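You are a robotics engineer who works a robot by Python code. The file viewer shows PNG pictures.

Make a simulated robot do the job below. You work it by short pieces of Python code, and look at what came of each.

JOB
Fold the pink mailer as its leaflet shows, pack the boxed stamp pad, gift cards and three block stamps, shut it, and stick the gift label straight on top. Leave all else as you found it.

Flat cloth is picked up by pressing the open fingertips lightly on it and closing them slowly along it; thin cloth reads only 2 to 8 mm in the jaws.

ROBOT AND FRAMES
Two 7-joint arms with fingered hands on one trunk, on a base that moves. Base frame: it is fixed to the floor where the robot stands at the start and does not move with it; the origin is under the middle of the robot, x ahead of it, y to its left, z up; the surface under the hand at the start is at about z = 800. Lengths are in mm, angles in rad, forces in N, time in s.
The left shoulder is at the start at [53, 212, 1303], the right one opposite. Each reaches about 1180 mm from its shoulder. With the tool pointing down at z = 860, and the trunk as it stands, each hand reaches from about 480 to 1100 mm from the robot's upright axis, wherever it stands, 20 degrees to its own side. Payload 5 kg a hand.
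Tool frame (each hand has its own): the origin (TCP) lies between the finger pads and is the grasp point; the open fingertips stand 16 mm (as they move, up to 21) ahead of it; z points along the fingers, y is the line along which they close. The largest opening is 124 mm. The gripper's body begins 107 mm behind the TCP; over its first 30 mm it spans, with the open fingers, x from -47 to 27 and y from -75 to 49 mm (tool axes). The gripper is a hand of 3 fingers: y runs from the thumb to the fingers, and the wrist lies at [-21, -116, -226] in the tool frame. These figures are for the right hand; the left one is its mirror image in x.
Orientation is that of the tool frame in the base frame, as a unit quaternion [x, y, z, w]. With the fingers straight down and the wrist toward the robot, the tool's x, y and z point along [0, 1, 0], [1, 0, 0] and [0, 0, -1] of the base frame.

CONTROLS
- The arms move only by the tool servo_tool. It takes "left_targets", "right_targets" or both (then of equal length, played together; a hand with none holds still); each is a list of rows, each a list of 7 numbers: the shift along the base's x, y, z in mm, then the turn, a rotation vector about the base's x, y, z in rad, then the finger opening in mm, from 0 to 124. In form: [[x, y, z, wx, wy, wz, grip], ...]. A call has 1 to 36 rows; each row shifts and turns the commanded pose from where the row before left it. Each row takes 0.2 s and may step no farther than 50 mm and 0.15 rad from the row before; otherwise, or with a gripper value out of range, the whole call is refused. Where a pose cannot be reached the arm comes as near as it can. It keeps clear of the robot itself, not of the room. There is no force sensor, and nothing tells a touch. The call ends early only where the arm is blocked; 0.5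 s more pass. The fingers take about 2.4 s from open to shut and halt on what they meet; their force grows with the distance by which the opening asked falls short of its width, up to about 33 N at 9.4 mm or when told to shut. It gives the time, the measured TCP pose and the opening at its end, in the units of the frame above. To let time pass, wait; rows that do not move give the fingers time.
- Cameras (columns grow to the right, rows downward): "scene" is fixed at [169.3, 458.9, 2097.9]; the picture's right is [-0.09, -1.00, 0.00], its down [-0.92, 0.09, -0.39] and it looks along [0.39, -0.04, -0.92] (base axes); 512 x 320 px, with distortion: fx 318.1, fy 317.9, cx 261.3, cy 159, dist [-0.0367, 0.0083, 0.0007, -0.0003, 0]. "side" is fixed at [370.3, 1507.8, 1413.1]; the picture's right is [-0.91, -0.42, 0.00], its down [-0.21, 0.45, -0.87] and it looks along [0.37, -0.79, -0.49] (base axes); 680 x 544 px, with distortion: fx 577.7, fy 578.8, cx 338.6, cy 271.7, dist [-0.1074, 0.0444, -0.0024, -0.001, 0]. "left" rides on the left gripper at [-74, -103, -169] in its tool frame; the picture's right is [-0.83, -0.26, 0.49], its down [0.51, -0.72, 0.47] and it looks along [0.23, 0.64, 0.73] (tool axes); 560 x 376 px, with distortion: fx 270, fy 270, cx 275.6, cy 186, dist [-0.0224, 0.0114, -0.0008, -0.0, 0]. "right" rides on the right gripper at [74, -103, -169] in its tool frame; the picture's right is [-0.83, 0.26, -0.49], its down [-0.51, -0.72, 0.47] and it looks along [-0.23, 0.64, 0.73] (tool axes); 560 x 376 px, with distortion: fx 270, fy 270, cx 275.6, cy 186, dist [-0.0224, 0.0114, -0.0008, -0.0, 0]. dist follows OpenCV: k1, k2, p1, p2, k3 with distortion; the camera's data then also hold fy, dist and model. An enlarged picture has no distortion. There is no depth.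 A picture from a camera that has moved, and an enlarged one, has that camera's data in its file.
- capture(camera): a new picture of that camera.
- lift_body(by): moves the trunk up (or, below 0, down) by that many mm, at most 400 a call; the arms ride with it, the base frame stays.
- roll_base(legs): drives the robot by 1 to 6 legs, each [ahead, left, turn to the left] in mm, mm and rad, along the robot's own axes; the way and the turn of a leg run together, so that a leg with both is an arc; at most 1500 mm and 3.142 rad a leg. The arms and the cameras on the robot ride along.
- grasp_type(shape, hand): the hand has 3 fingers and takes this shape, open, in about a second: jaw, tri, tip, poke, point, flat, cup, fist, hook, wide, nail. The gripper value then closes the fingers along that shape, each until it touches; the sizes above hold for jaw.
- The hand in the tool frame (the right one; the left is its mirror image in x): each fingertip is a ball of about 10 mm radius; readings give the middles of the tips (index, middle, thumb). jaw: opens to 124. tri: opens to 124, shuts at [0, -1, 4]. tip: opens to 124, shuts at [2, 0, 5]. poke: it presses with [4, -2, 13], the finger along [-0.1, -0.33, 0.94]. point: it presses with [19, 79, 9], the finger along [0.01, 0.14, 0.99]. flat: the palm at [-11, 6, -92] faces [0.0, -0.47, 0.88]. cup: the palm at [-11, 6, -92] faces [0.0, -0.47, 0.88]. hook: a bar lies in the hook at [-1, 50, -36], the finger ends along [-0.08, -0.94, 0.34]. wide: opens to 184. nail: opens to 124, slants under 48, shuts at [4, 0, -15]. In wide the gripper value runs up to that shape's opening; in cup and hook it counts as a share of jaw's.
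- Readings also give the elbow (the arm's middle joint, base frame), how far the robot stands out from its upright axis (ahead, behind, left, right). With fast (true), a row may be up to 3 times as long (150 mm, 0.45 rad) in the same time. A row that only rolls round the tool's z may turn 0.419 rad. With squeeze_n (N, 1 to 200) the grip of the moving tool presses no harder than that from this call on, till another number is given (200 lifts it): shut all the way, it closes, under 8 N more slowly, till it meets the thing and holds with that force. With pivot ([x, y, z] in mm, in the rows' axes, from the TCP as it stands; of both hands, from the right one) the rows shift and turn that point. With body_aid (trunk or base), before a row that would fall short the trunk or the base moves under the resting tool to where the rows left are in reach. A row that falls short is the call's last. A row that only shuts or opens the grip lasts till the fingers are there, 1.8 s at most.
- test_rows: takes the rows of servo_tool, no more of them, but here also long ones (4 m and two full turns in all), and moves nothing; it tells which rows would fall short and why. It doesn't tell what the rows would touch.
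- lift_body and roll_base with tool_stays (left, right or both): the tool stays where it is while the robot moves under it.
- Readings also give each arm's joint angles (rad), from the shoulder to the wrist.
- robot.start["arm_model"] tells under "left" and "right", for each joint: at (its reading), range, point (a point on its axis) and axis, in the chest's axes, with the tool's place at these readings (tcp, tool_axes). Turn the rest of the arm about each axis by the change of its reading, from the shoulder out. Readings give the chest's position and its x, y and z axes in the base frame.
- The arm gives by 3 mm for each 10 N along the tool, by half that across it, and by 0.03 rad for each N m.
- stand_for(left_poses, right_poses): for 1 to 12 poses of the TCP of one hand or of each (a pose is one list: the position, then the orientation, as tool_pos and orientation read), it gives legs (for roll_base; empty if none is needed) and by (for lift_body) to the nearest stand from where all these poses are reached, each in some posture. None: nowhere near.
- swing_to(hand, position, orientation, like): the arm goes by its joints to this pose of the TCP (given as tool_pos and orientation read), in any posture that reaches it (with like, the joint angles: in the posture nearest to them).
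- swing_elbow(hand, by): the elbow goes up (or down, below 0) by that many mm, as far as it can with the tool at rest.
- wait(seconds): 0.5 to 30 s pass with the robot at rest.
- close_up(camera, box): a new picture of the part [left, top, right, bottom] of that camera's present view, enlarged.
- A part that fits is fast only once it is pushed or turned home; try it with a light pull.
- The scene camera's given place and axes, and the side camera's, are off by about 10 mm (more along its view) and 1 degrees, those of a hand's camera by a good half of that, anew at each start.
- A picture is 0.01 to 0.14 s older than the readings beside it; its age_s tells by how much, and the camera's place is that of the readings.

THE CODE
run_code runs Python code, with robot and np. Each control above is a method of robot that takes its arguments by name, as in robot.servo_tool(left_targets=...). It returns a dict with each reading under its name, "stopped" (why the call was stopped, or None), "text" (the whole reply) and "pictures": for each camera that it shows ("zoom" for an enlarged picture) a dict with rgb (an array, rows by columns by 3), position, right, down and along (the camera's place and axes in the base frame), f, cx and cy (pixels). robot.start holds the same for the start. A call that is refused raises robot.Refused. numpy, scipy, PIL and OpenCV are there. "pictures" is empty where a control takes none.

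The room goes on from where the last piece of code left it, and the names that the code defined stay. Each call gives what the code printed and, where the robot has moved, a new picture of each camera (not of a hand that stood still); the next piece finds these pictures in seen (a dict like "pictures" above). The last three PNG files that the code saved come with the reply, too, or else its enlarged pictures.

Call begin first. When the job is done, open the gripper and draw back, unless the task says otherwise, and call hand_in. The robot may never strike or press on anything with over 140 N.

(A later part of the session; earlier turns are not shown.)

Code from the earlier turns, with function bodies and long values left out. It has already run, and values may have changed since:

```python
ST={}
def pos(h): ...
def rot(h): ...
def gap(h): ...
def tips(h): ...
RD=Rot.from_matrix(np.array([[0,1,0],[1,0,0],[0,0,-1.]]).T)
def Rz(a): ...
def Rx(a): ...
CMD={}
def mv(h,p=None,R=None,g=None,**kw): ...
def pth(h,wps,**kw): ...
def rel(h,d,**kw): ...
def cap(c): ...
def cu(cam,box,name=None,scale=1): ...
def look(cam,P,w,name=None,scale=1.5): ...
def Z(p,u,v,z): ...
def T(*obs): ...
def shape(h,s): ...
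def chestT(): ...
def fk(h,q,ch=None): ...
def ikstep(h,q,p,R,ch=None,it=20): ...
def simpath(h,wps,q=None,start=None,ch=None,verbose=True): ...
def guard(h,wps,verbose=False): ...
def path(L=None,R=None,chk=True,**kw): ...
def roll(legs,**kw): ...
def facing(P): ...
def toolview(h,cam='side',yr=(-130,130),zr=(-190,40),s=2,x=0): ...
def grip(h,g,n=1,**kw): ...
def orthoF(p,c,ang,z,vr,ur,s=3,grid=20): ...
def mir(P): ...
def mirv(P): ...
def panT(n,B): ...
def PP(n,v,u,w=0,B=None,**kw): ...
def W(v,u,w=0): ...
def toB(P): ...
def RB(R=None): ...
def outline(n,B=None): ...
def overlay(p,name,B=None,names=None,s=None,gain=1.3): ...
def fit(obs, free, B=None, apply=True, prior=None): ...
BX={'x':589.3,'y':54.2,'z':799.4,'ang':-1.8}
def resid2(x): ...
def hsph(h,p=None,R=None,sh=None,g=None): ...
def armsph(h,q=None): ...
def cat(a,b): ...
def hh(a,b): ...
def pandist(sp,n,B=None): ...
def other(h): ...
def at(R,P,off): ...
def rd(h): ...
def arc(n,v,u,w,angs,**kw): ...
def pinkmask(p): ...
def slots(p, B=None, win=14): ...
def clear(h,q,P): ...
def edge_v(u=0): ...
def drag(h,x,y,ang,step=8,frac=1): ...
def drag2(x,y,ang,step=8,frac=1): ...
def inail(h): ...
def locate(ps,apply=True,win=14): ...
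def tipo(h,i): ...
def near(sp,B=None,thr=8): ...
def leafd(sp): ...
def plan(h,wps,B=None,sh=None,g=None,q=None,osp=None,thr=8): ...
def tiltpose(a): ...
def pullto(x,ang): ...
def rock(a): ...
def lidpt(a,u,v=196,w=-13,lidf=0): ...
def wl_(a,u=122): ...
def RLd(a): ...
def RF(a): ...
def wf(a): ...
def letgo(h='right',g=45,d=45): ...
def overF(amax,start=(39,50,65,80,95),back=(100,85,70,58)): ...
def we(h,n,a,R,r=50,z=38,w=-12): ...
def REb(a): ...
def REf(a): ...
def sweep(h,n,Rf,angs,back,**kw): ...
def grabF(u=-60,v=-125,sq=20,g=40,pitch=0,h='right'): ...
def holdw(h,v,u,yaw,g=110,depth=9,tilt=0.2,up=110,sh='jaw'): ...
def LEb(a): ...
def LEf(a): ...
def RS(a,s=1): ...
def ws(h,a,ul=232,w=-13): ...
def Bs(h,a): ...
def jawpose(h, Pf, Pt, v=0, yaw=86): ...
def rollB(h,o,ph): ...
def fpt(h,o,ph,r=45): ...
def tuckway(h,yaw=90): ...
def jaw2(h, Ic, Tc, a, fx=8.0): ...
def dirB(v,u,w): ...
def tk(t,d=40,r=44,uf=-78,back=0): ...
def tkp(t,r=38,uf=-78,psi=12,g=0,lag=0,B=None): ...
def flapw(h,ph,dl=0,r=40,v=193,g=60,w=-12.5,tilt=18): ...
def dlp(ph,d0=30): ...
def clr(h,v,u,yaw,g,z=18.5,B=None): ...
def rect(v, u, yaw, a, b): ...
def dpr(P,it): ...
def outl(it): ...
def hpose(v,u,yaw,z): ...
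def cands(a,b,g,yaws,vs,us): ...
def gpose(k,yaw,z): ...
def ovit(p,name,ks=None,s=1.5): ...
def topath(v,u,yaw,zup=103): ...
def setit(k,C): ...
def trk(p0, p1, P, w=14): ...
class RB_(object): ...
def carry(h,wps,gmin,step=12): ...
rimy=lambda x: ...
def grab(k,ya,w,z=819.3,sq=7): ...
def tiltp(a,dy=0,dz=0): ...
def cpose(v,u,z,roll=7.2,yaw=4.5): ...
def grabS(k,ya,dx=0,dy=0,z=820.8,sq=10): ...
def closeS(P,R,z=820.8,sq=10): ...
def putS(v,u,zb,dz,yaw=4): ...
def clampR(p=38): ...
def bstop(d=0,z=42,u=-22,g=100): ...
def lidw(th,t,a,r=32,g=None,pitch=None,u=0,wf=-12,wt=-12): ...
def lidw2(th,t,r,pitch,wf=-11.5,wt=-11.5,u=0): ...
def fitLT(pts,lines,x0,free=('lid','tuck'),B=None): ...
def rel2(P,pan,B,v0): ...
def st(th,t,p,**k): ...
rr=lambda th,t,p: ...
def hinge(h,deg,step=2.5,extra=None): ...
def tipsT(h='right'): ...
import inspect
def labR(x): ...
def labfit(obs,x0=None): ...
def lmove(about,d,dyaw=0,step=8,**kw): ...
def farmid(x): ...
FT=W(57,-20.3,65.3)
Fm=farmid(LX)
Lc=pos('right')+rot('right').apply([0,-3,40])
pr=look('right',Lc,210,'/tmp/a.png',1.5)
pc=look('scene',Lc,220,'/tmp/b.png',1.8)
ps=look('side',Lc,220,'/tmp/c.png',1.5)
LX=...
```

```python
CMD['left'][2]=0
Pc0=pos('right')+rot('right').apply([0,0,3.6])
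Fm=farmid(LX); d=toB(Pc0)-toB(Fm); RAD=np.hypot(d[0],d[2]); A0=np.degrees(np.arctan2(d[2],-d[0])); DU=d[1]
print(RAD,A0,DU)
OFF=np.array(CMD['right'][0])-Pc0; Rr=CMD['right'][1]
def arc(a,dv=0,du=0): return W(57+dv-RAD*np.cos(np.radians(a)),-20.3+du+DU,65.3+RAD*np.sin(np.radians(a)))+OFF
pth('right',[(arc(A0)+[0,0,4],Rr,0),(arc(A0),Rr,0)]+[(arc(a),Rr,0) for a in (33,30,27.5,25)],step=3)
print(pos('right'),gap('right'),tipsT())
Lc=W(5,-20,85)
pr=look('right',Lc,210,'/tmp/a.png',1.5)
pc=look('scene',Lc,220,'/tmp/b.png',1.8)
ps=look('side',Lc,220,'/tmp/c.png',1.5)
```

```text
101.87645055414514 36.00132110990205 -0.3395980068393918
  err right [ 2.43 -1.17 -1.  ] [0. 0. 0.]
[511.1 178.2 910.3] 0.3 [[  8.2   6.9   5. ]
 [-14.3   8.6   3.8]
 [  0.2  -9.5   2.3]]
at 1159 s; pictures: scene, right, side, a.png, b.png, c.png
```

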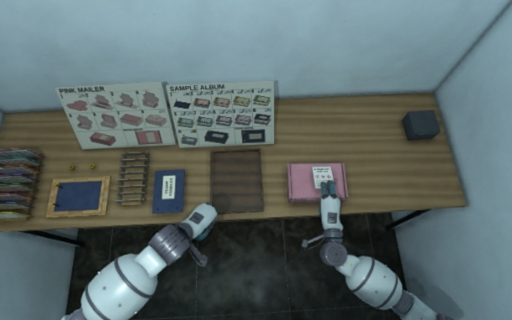

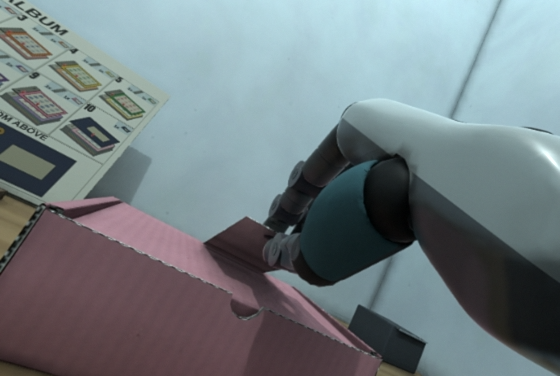

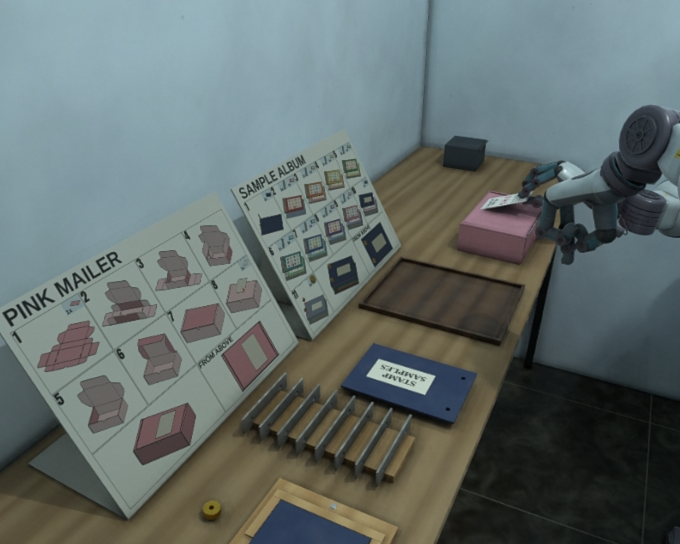

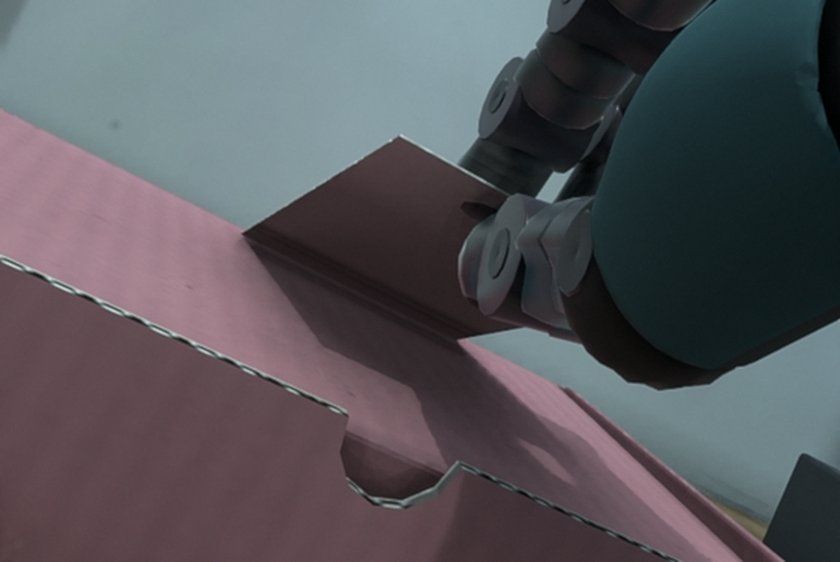

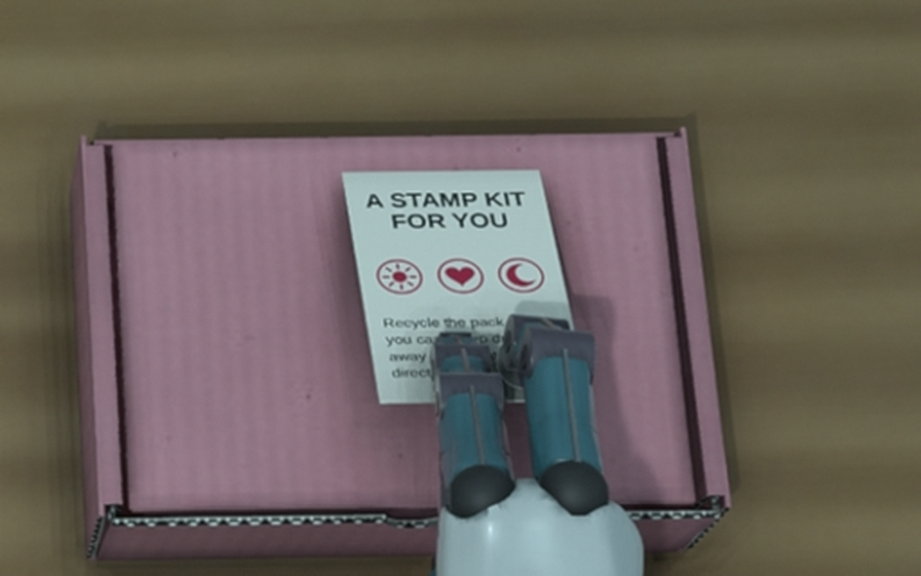

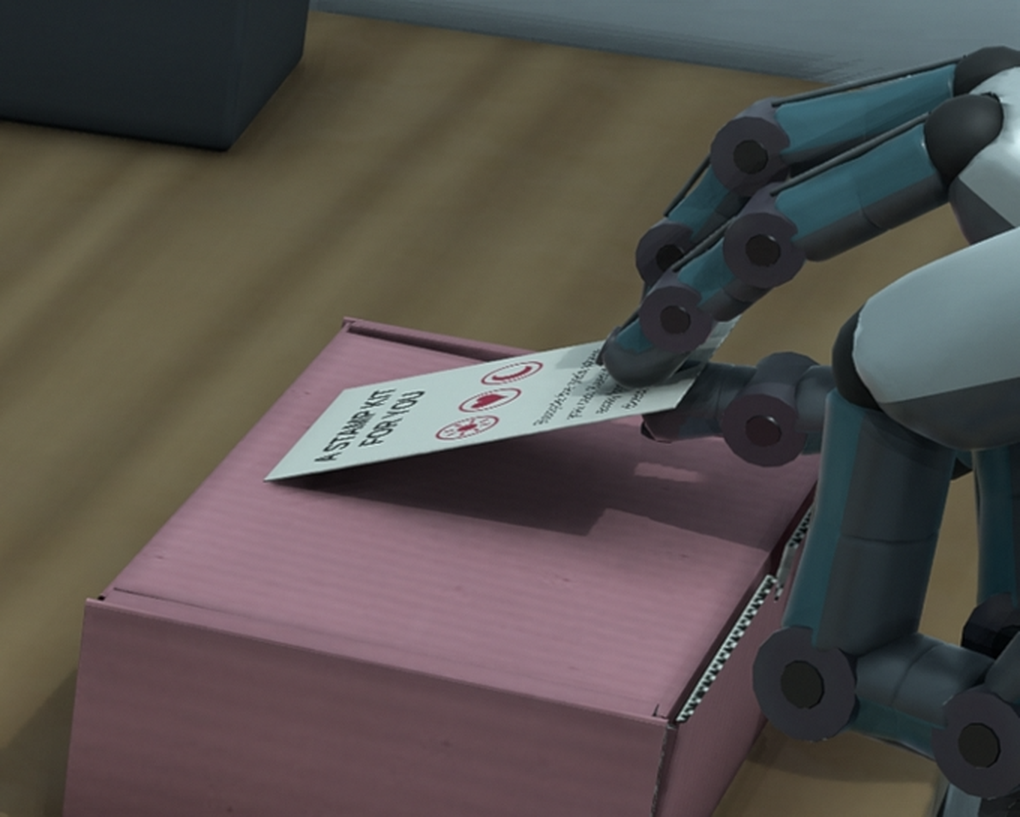

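```python
def boxK(pc,q4):
    K=np.array([Z(pc,*q,870) for q in q4]); c=K.mean(0)
    a=[np.degrees(np.arctan2(*(K[b]-K[a])[[1,0]])) for a,b in [(0,1),(3,2),(3,0),(2,1)]]
    print('box',c.round(1),np.round([a[0]+90,a[1]+90,a[2],a[3]],2))
boxK(pc,[(80,136),(685,128),(732,506),(98,515)])
LX=labfit([(pr,'FL',243,233),(pr,'FR',458,340),(pr,'NL',400,136),(pc,'FL',342,172),(pc,'FR',539,170),(pc,'NL',379,404),(ps,'FL',264,480),(ps,'FR',345,388),(ps,'NL',676,408)],LX)
print(np.round(toB(farmid(LX)),1), np.round(toB(tips('right')[2]),1))
PK=[-4.6,6.2,5.1]
for yaw in (-65,-85):
    Rp=Rz(yaw)*RD
    try:
        plan('left',[([470,480,1010],Rz(-50)*RD,0),([570,330,990],Rp,0),(at(Rp,W(46,-20.3,110),PK),Rp,0),(at(Rp,W(46,-20.3,77),PK),Rp,0)],sh='jaw',g=0)
    except Exception as e: print('ERR',e)
```

```text
box [549.7 195.6 870. ] [-4.11 -4.06 -4.08 -3.83]
centre [554.  174.2 891.9] yaw-box -0.21 pitch 21.8 roll -0.0 res 1.06
  FL [609.6 208.1 870.7] box [58.9 17.  68.7]
  FR [603.9 132.3 870.7] box [ 58.7 -59.   68.7]
  NR [498.4 140.3 913.1] box [-47.2 -58.6 111.1]
  NL [504.1 216.1 913. ] box [-46.9  17.4 111. ]
[ 58.8 -21.   68.7] [-40.  -19.5  98.9]
0 [ 470  480 1010] q [ 2.1  1.2 -1.3  0.1]     {}
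1 [570 330 990] q [ 1.7  1.2 -1.3 -0.2]     {}
2 [596. 179. 917.] q [ 1.4  1.  -1.2 -0.2]    hh (48, 'thumb1', 'index2') {}
3 [596. 179. 884.] q [ 1.4  1.  -1.1 -0.2]    hh (38, 'thumb0', 'index2') {'B': (6.3, 'mid2'), 'lid': (0.1, 'index2')}
0 [ 470  480 1010] q [ 2.1  1.2 -1.3  0.1]     {}
1 [570 330 990] q [ 1.6  1.4 -1.4 -0.6]     {}
2 [598. 178. 917.] q [ 1.3  1.3 -1.2 -0.6]    hh (52, 'index2', 'index2') {}
3 [598. 178. 884.] q [ 1.3  1.3 -1.2 -0.6]    hh (49, 'thumb1', 'index2') {'B': (4.8, 'mid2'), 'lid': (0.1, 'index2')}
at 1159 s; pictures: none, as the robot has not moved
```

```python
J,r_=T((ps,766,430),(pr,497,258)); print(J.round(1),r_,np.round(toB(J),1))
print('mm/px side',np.linalg.norm(J-ps['position'])/(ps['f']*ps['s']))
Rm,r_=T((pr,347,413),(ps,773,577)); print(Rm.round(1),r_,np.round(toB(Rm),1))
print(near(hsph('right'),BX,30))
print(np.round(toB(pos('right')),1))
```

```text
[482.9 194.9 902.1] [0. 0.] [-66.5  -5.3 100.1]
mm/px side 0.2832124826032523
[473.1 211.4 868.9] [0.8 0.8] [-77.5  10.5  66.9]
{'F': (27.0, 'thumb1'), 'lid': (25.2, 'thumb2')}
[-37.2 -19.9 108.3]
at 1159 s; pictures: none, as the robot has not moved
```

```python
p0=np.array(CMD['right'][0]); a0=21.8
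def arc2(a,dv=0): return p0+dirB(-102*(np.cos(np.radians(a))-np.cos(np.radians(a0)))+dv,0,102*(np.sin(np.radians(a))-np.sin(np.radians(a0))))
print(dirB(10,0,0))
if abs(np.linalg.norm(dirB(10,0,0))-10)<0.01:
    pth('right',[(arc2(a,dv),Rr,0) for a,dv in ((19,-0.3),(16,-0.6),(13.3,-0.8),(10.8,-1))],step=2.5)
print(pos('right'),gap('right'),tipsT())
Lc=W(5,-20,78)
pr=look('right',Lc,210,'/tmp/a.png',1.5)
pc=look('scene',Lc,220,'/tmp/b.png',1.8)
ps=look('side',Lc,220,'/tmp/c.png',1.5)
```

```text
[ 9.97 -0.71  0.  ]
[503.4 178.3 892.7] 0.3 [[  8.2   6.9   5. ]
 [-15.2   7.7   4.2]
 [  1.2 -10.2   2.6]]
at 1161 s; pictures: scene, right, side, a.png, b.png, c.png
```

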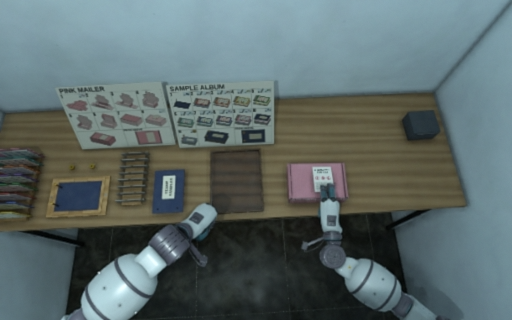

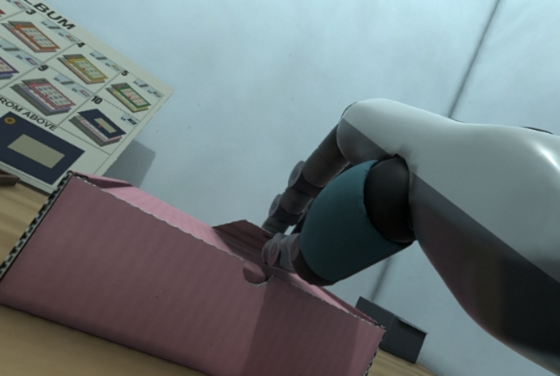

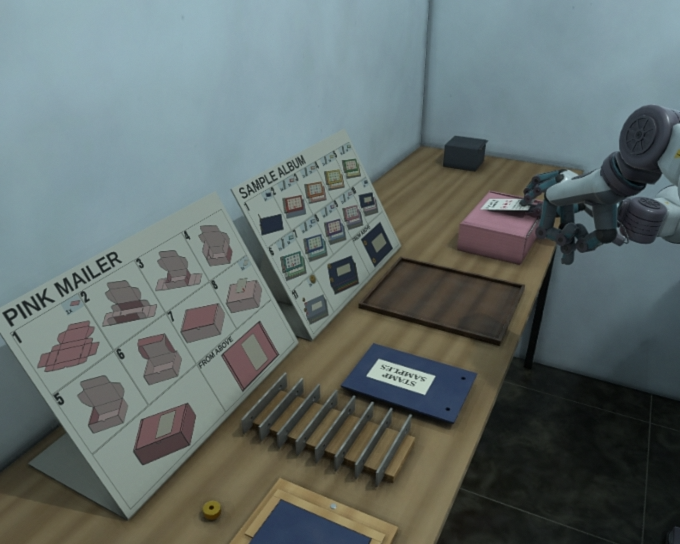

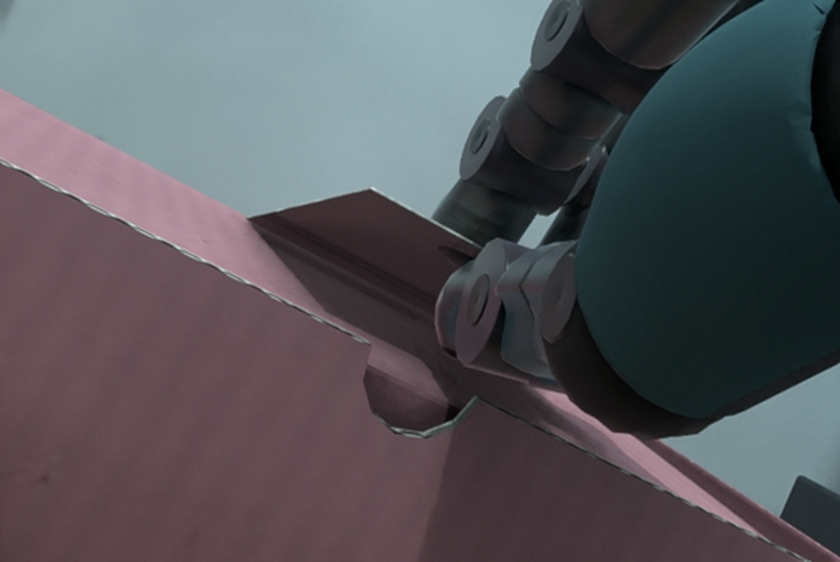

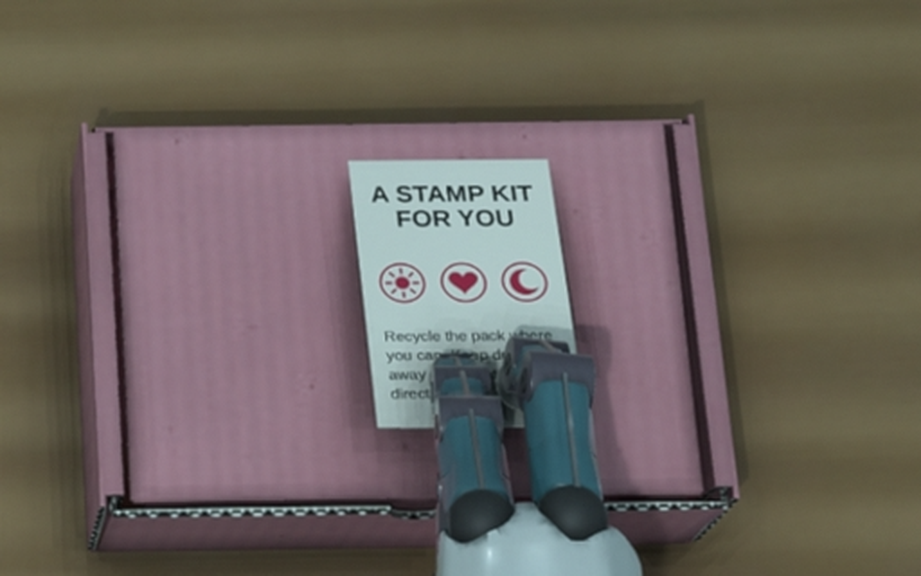

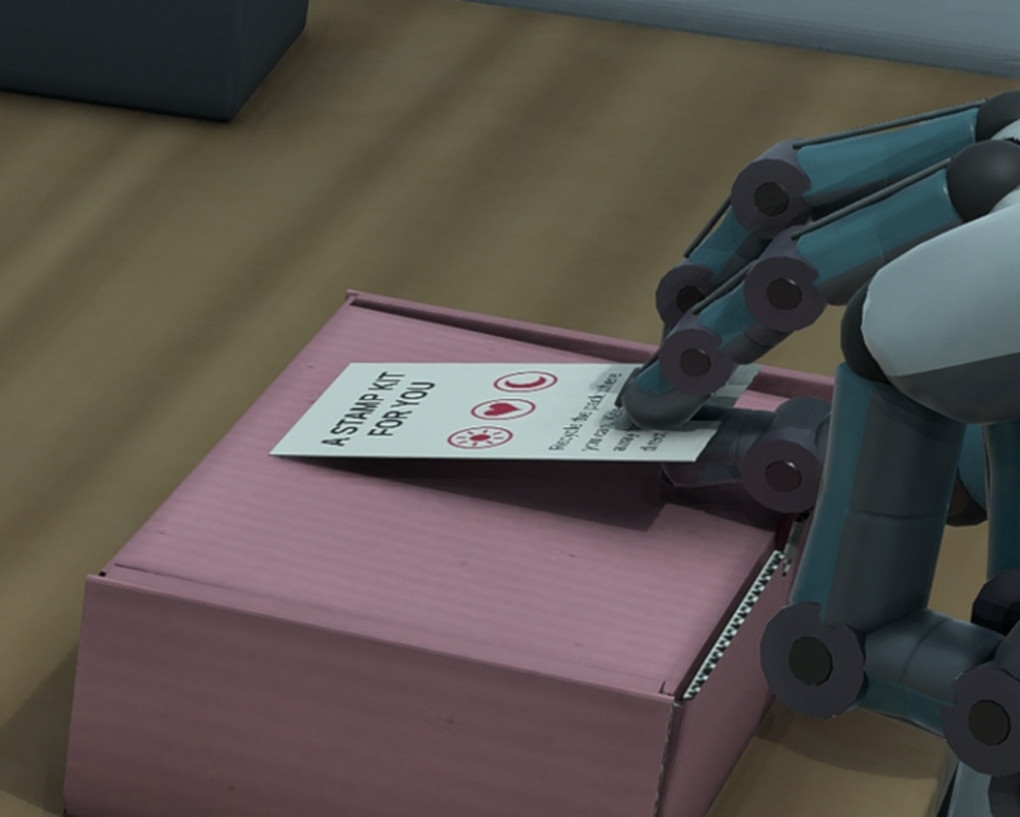

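```python
boxK(pc,[(81,124),(693,115),(740,497),(100,506)])
LX=labfit([(pr,'FL',246,218),(pr,'NL',372,188),(pc,'FL',348,161),(pc,'FR',548,158),(pc,'NL',376,428),(ps,'FL',270,454),(ps,'FR',351,363),(ps,'NL',696,461),(ps,'NR',760,365)],LX)
print(np.round(toB(farmid(LX)),1), np.round(toB(tips('right')[2]),1))
Rp=Rz(-75)*RD
wl=[([470,480,1010],Rz(-50)*RD,0),([570,330,990],Rp,0),(at(Rp,W(48,-20.5,125),PK),Rp,0),(at(Rp,W(48,-20.5,104),PK),Rp,0)]
plan('left',wl,sh='jaw',g=0)
ST['left_shape']='jaw' if False else ST.get('left_shape')
print(ST.get('left_shape'))
try:
    pth('left',wl,step=25)
except Exception as e: print('ERR',repr(e))
print(pos('left'),np.round(toB(tips('left')[0]),1))
look('right',W(30,-20,85),210,'/tmp/a.png',1.5)
look('left',W(20,-20,75),210,'/tmp/b.png',1.5)
look('side',W(10,-20,85),220,'/tmp/c.png',1.5)
```

```text
box [549.7 195.5 870. ] [-4.02 -4.07 -3.96 -3.9 ]
centre [550.6 174.5 880.9] yaw-box -0.31 pitch 10.9 roll 0.2 res 0.91
  FL [609.4 208.1 870.3] box [58.7 16.9 68.3]
  FR [603.5 132.3 870. ] box [ 58.2 -59.1  68. ]
  NR [491.9 140.9 891.6] box [-53.7 -58.5  89.6]
  NL [497.7 216.7 891.9] box [-53.2  17.5  89.9]
[ 58.5 -21.1  68.1] [-47.7 -18.9  80.6]
0 [ 470  480 1010] q [ 2.1  1.2 -1.3  0.1]     {}
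1 [570 330 990] q [ 1.6  1.3 -1.3 -0.4]     {}
2 [599. 179. 932.] q [ 1.4  1.2 -1.2 -0.4]     {}
3 [599. 179. 911.] q [ 1.4  1.2 -1.2 -0.4]     {}
poke
[598.5 178.9 911.3] [ 45.3 -14.9 104.7]
at 1166 s; pictures: scene, left, side, a.png, b.png, c.png
```

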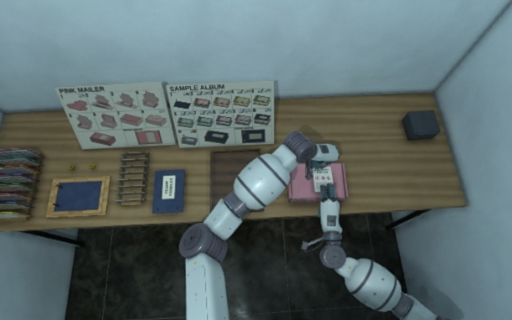

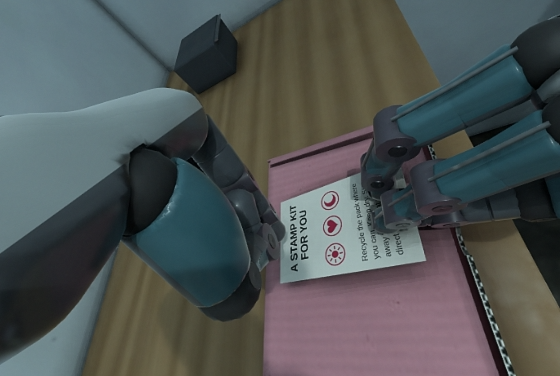

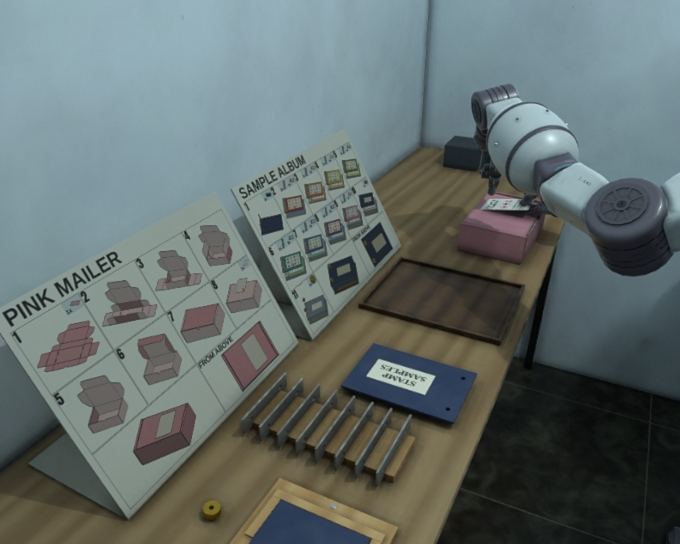

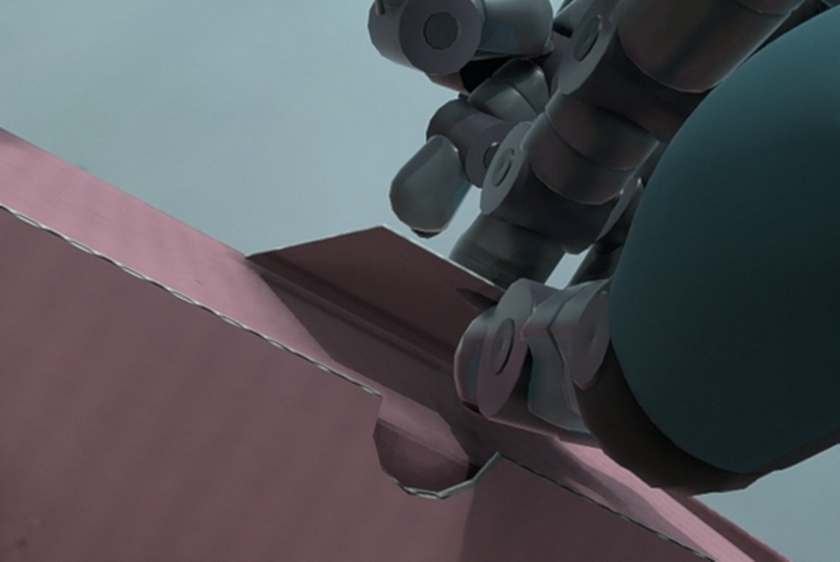

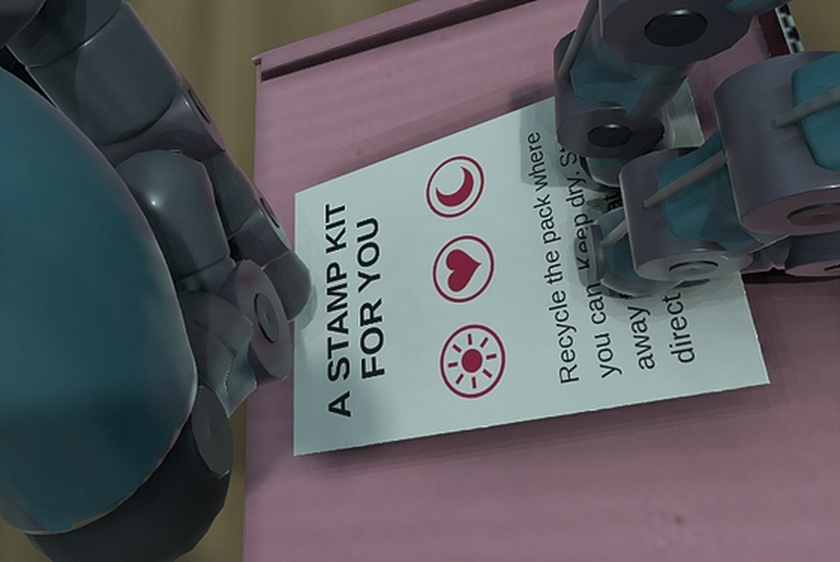

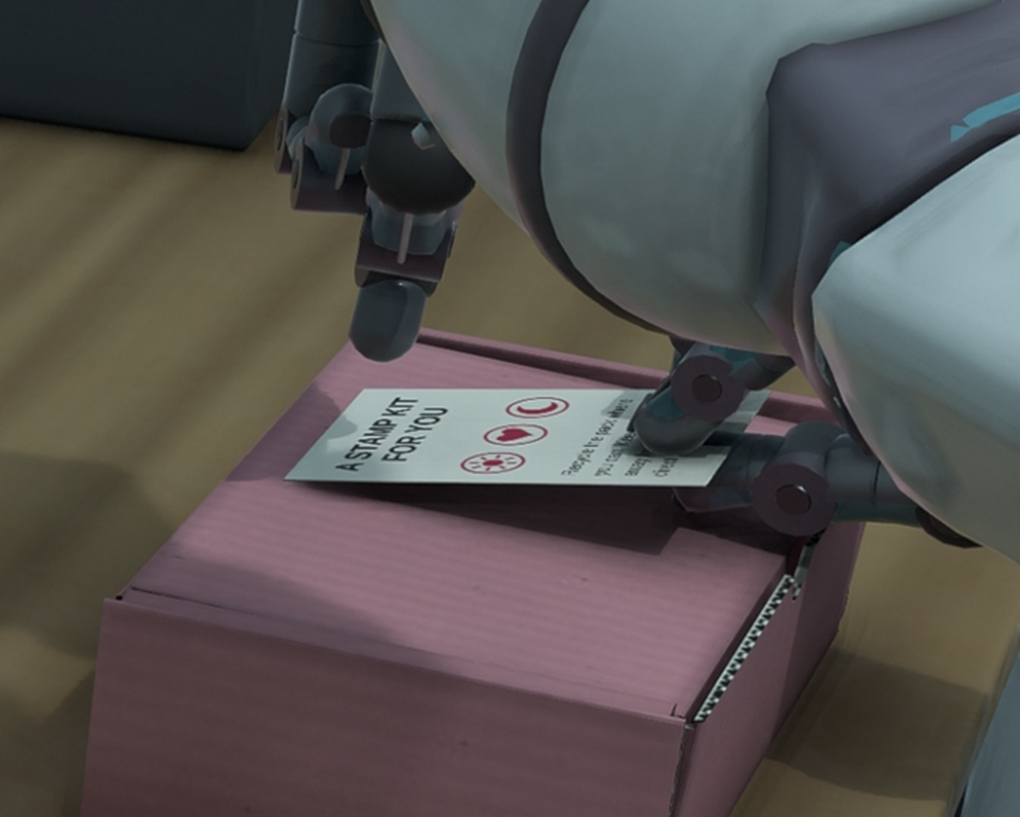

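```python
def ltip(v,u,w,step=3):
    d=W(v,u,w)-tips('left')[0]
    rel('left',d,step=step)
    print('left tip',np.round(toB(tips('left')[0]),1),tipsT('left')[0])
ltip(49,-20.5,88)
ltip(49,-20.5,81,step=2)
pr=look('right',W(30,-20,78),190,'/tmp/a.png',1.5)
pl=look('left',W(20,-20,75),210,'/tmp/b.png',1.5)
ps=look('side',W(10,-20,78),180,'/tmp/c.png',1.5)
```

```text
left tip [ 48.8 -19.8  88.5] [-5.   0.3  4.6]
left tip [ 48.6 -21.1  82. ] [-5.   0.3  3.8]
at 1169 s; pictures: scene, left, side, a.png, b.png, c.png
```

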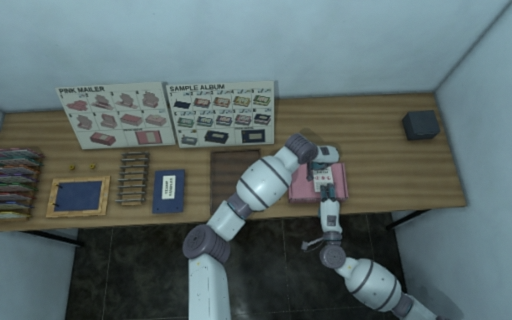

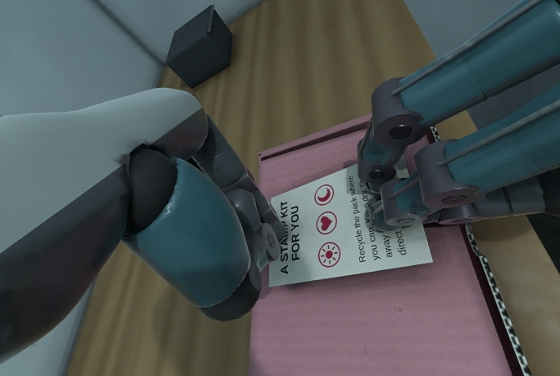

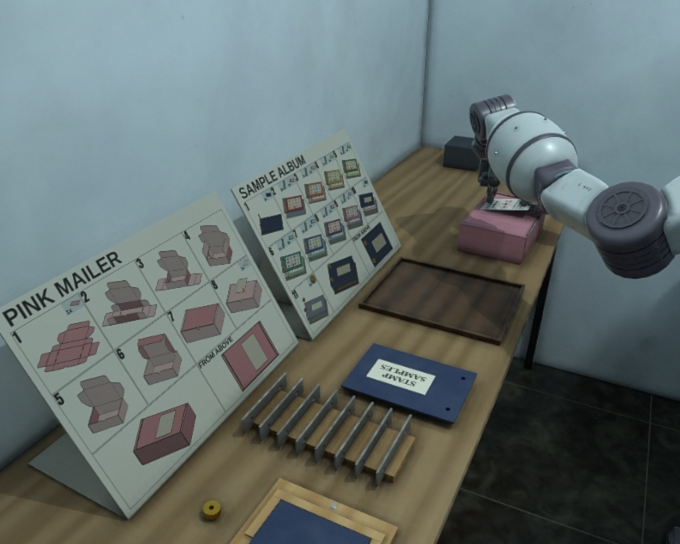

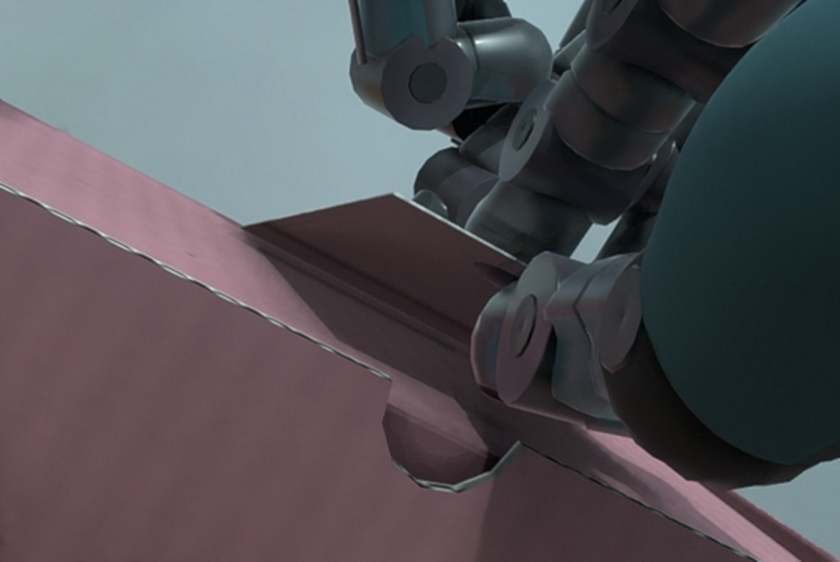

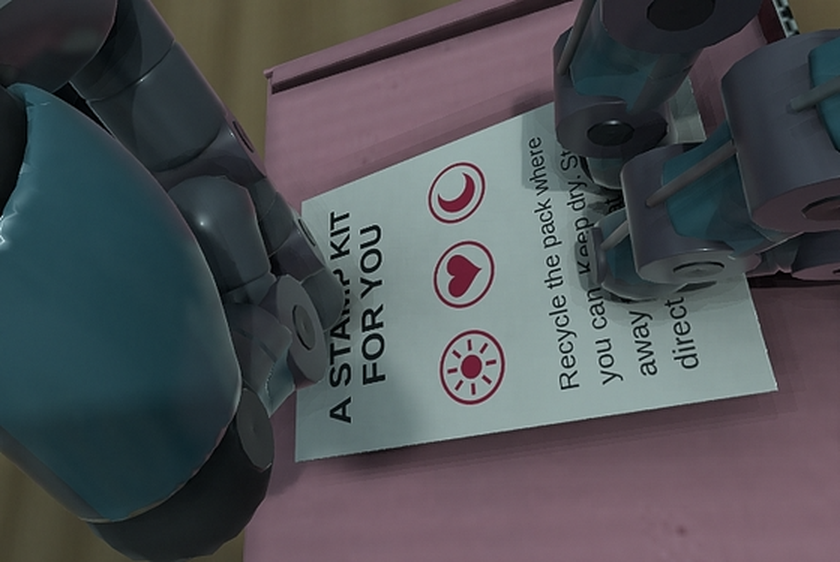

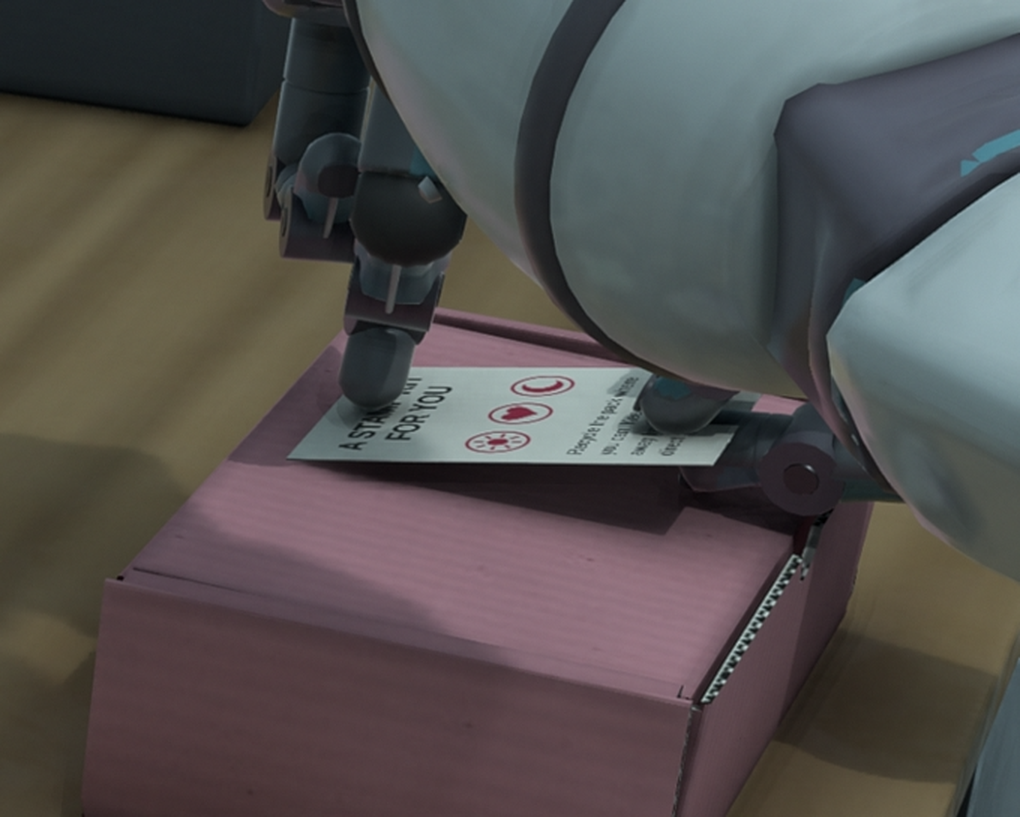

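```python
c0=np.array(CMD['left'][0])-pos('left')
rel('left',[0,0,-4.5],step=1.5)
print('left tip',np.round(toB(tips('left')[0]),1),tipsT('left')[0],'bias before',c0.round(1),'now',(np.array(CMD['left'][0])-pos('left')).round(1))
print(pos('right'),tipsT())
pr=look('right',W(30,-20,78),190,'/tmp/a.png',1.5)
pl=look('left',W(20,-20,75),210,'/tmp/b.png',1.5)
ps=look('side',W(10,-20,78),180,'/tmp/c.png',1.5)
```

```text
err left [-0.33 -1.05  4.15] [-0.   -0.01  0.  ]
left tip [ 50.4 -23.   80.7] [-4.2  1.2  3.9] bias before [ 0.9 -0.3 -0.9] now [ 0.3  1.1 -4.2]
[503.5 179.3 893.2] [[  8.2   6.9   5. ]
 [-15.2   9.1   4.1]
 [ -0.5 -10.5   4.9]]
at 1170 s; pictures: scene, side, a.png, b.png, c.png
```

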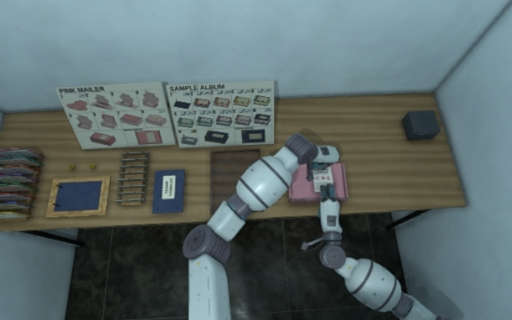

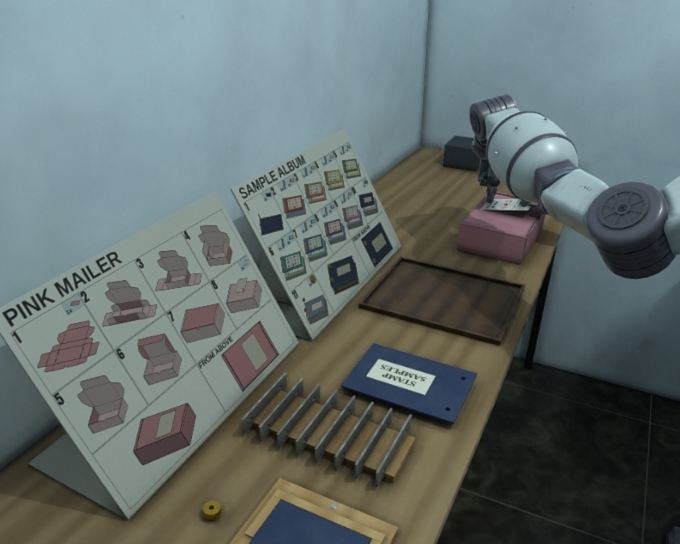

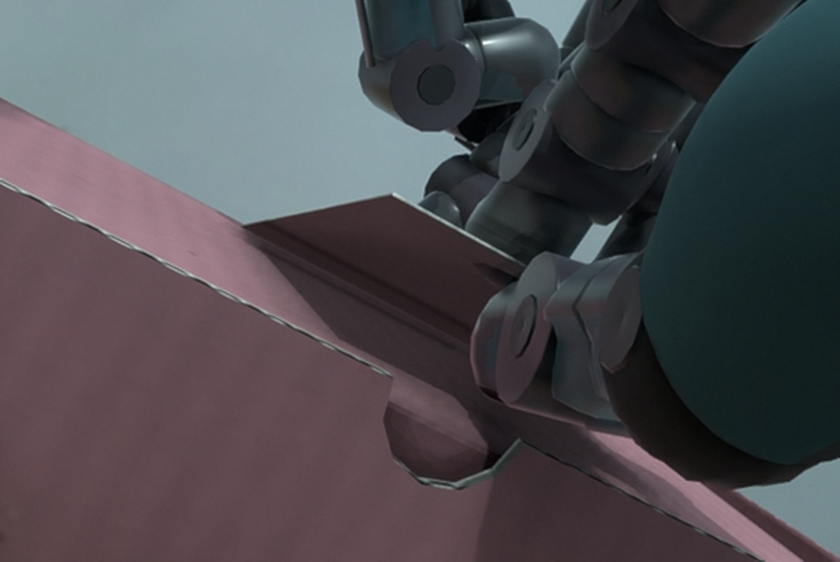

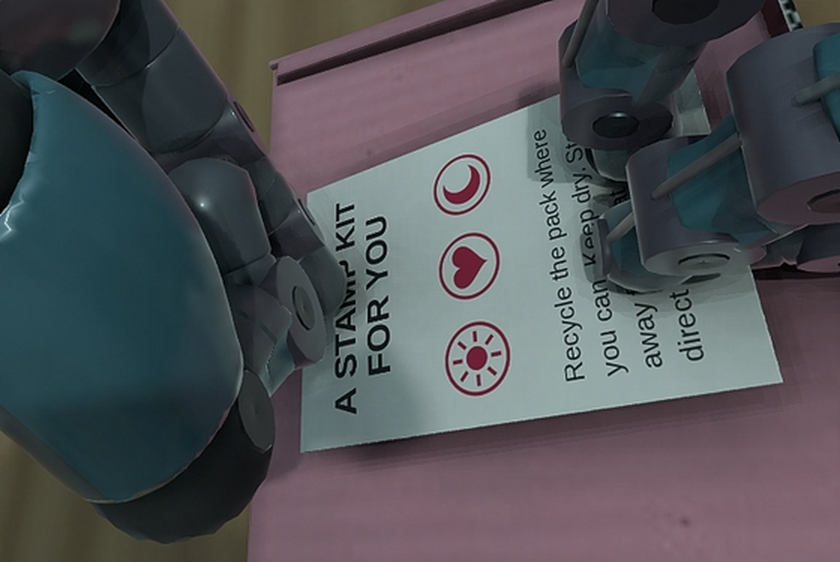

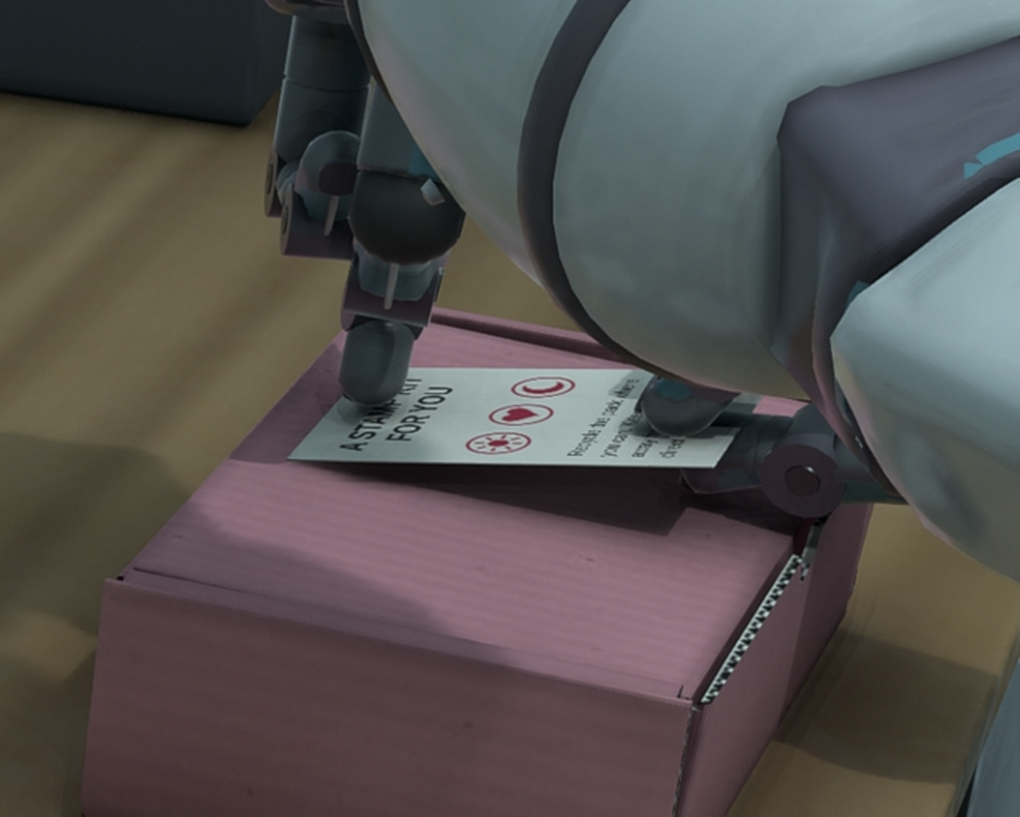

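```python
p0=np.array(CMD['right'][0]); ty=Rr.apply([0,1,0])
pth('right',[(p0+ty*2.5,Rr,5),(p0+ty*5,Rr,10),(p0+ty*7.5,Rr,15)],step=3)
print(pos('right'),gap('right'),tipsT(),np.round([toB(t) for t in tips('right')],1))
print('left tip',np.round(toB(tips('left')[0]),1),(np.array(CMD['left'][0])-pos('left')).round(1))
pr=look('right',W(10,-20,78),190,'/tmp/a.png',1.5)
pl=look('left',W(10,-20,75),210,'/tmp/b.png',1.5)
ps=look('side',W(10,-20,78),180,'/tmp/c.png',1.5)
```

```text
err right [ 1.59 -2.1  -0.33] [0.   0.01 0.  ]
[507.5 177.2 898.7] 13.0 [[  9.2  14.4   5.2]
 [-14.2  15.8   4.5]
 [  0.3 -19.4   3. ]] [[-28.3 -12.8 106.5]
 [-29.8 -36.2 108. ]
 [-47.9 -20.3  78.4]]
left tip [ 50.2 -23.4  80.8] [ 0.4  0.8 -4.4]
at 1171 s; pictures: scene, right, side, a.png, b.png, c.png
```

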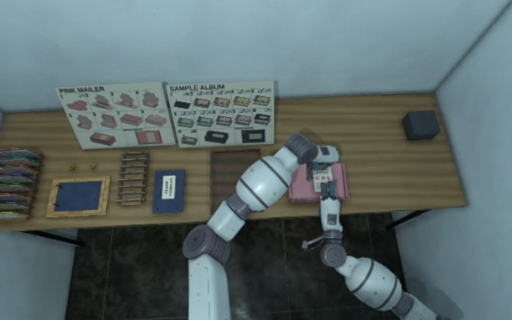

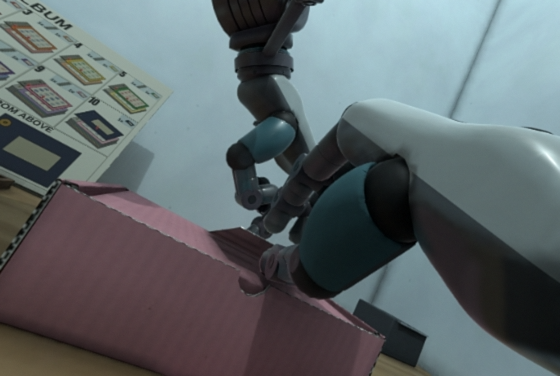

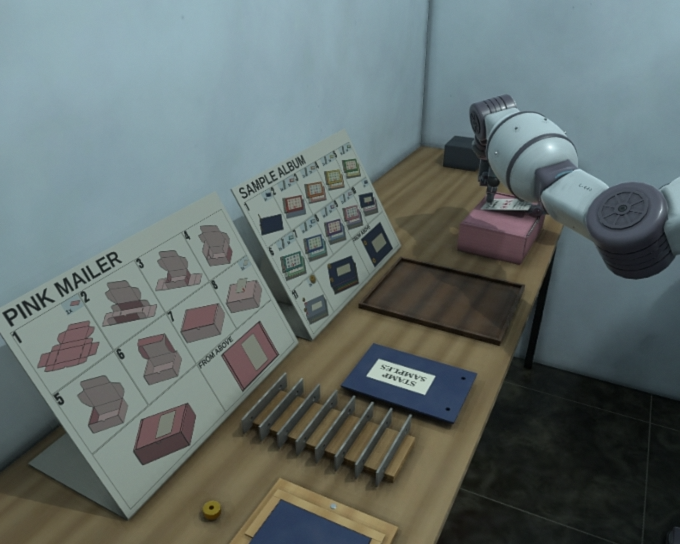

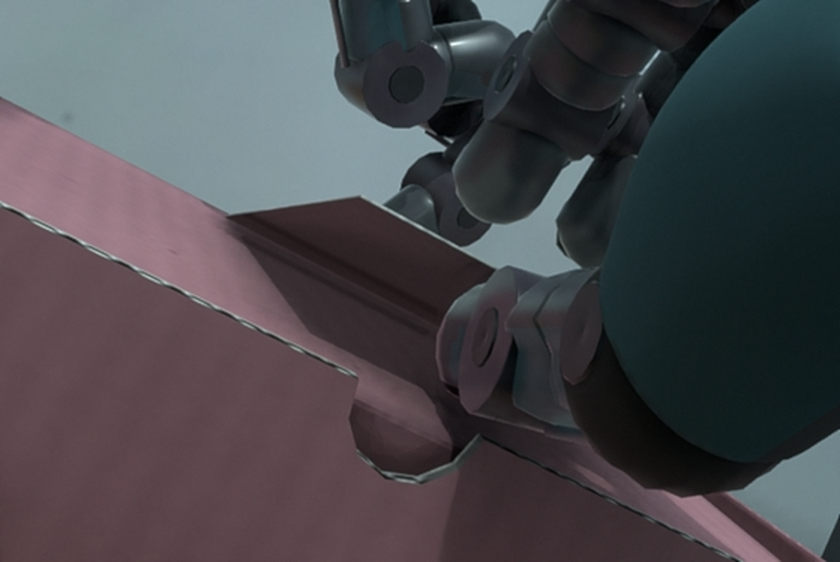

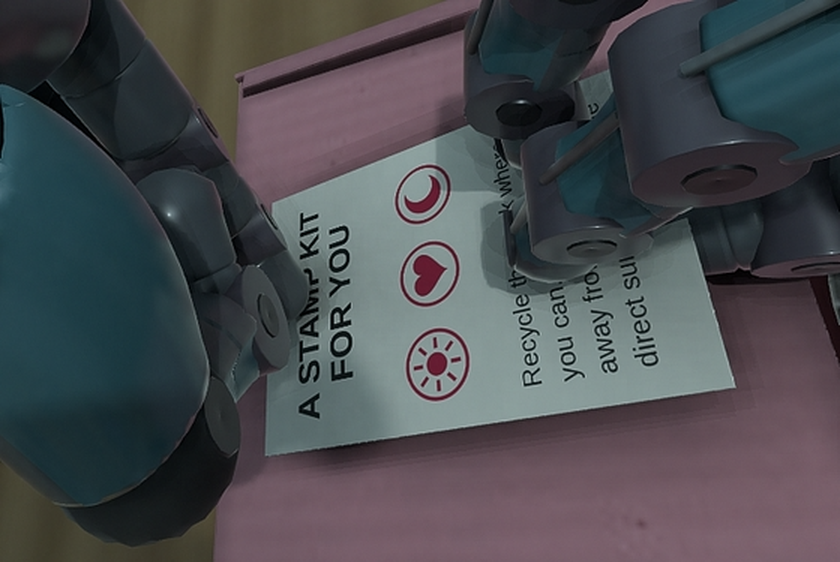

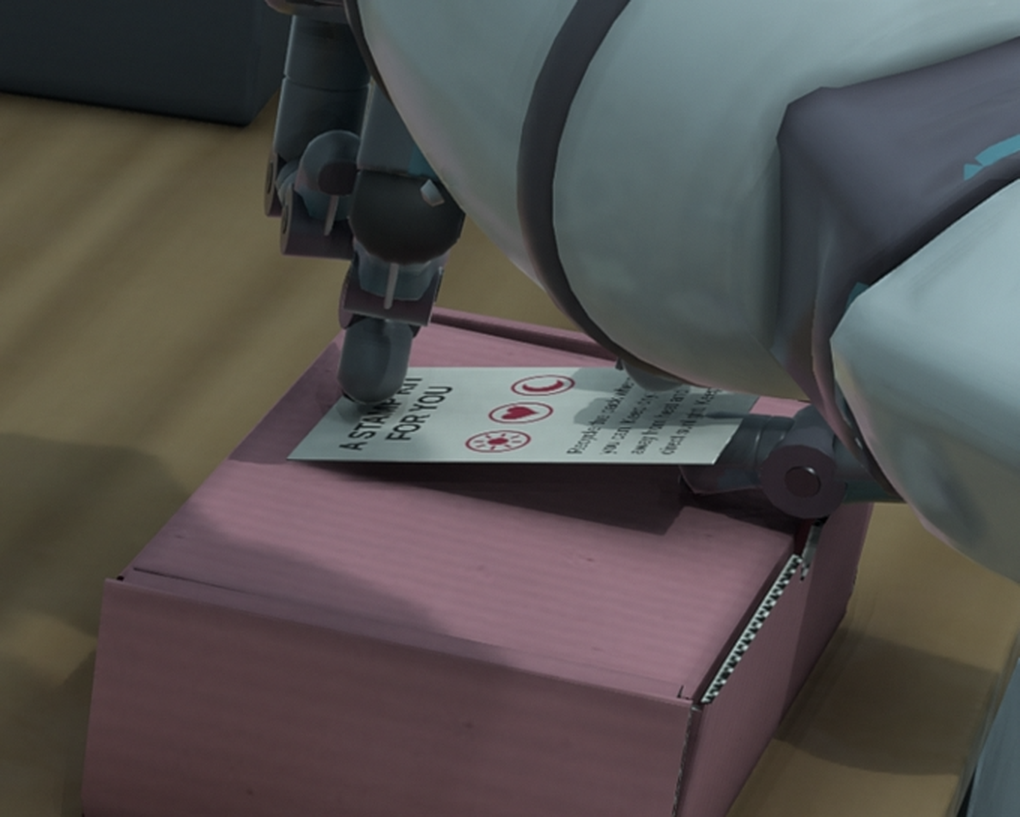

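```python
p0=np.array(CMD['right'][0])
pth('right',[(p0+dirB(-6,0,1),Rr,15),(p0+dirB(-14,0,1.5),Rr,15),(p0+dirB(-23,0,2),Rr,15)],step=2)
print(pos('right'),gap('right'),np.round([toB(t) for t in tips('right')],1))
print('left tip',np.round(toB(tips('left')[0]),1),(np.array(CMD['left'][0])-pos('left')).round(1))
pr=look('right',W(10,-20,72),190,'/tmp/a.png',1.5)
pl=look('left',W(0,-20,68),230,'/tmp/b.png',1.5)
ps=look('side',W(0,-20,70),180,'/tmp/c.png',1.5)
```

```text
[483.7 179.8 901.6] 14.6 [[-51.6 -13.9 112.3]
 [-53.1 -36.5 111.2]
 [-71.2 -19.4  82.5]]
left tip [ 47.2 -21.   79.4] [ 1.7 -0.5 -3. ]
at 1174 s; pictures: scene, right, left, side, a.png, b.png, c.png
```

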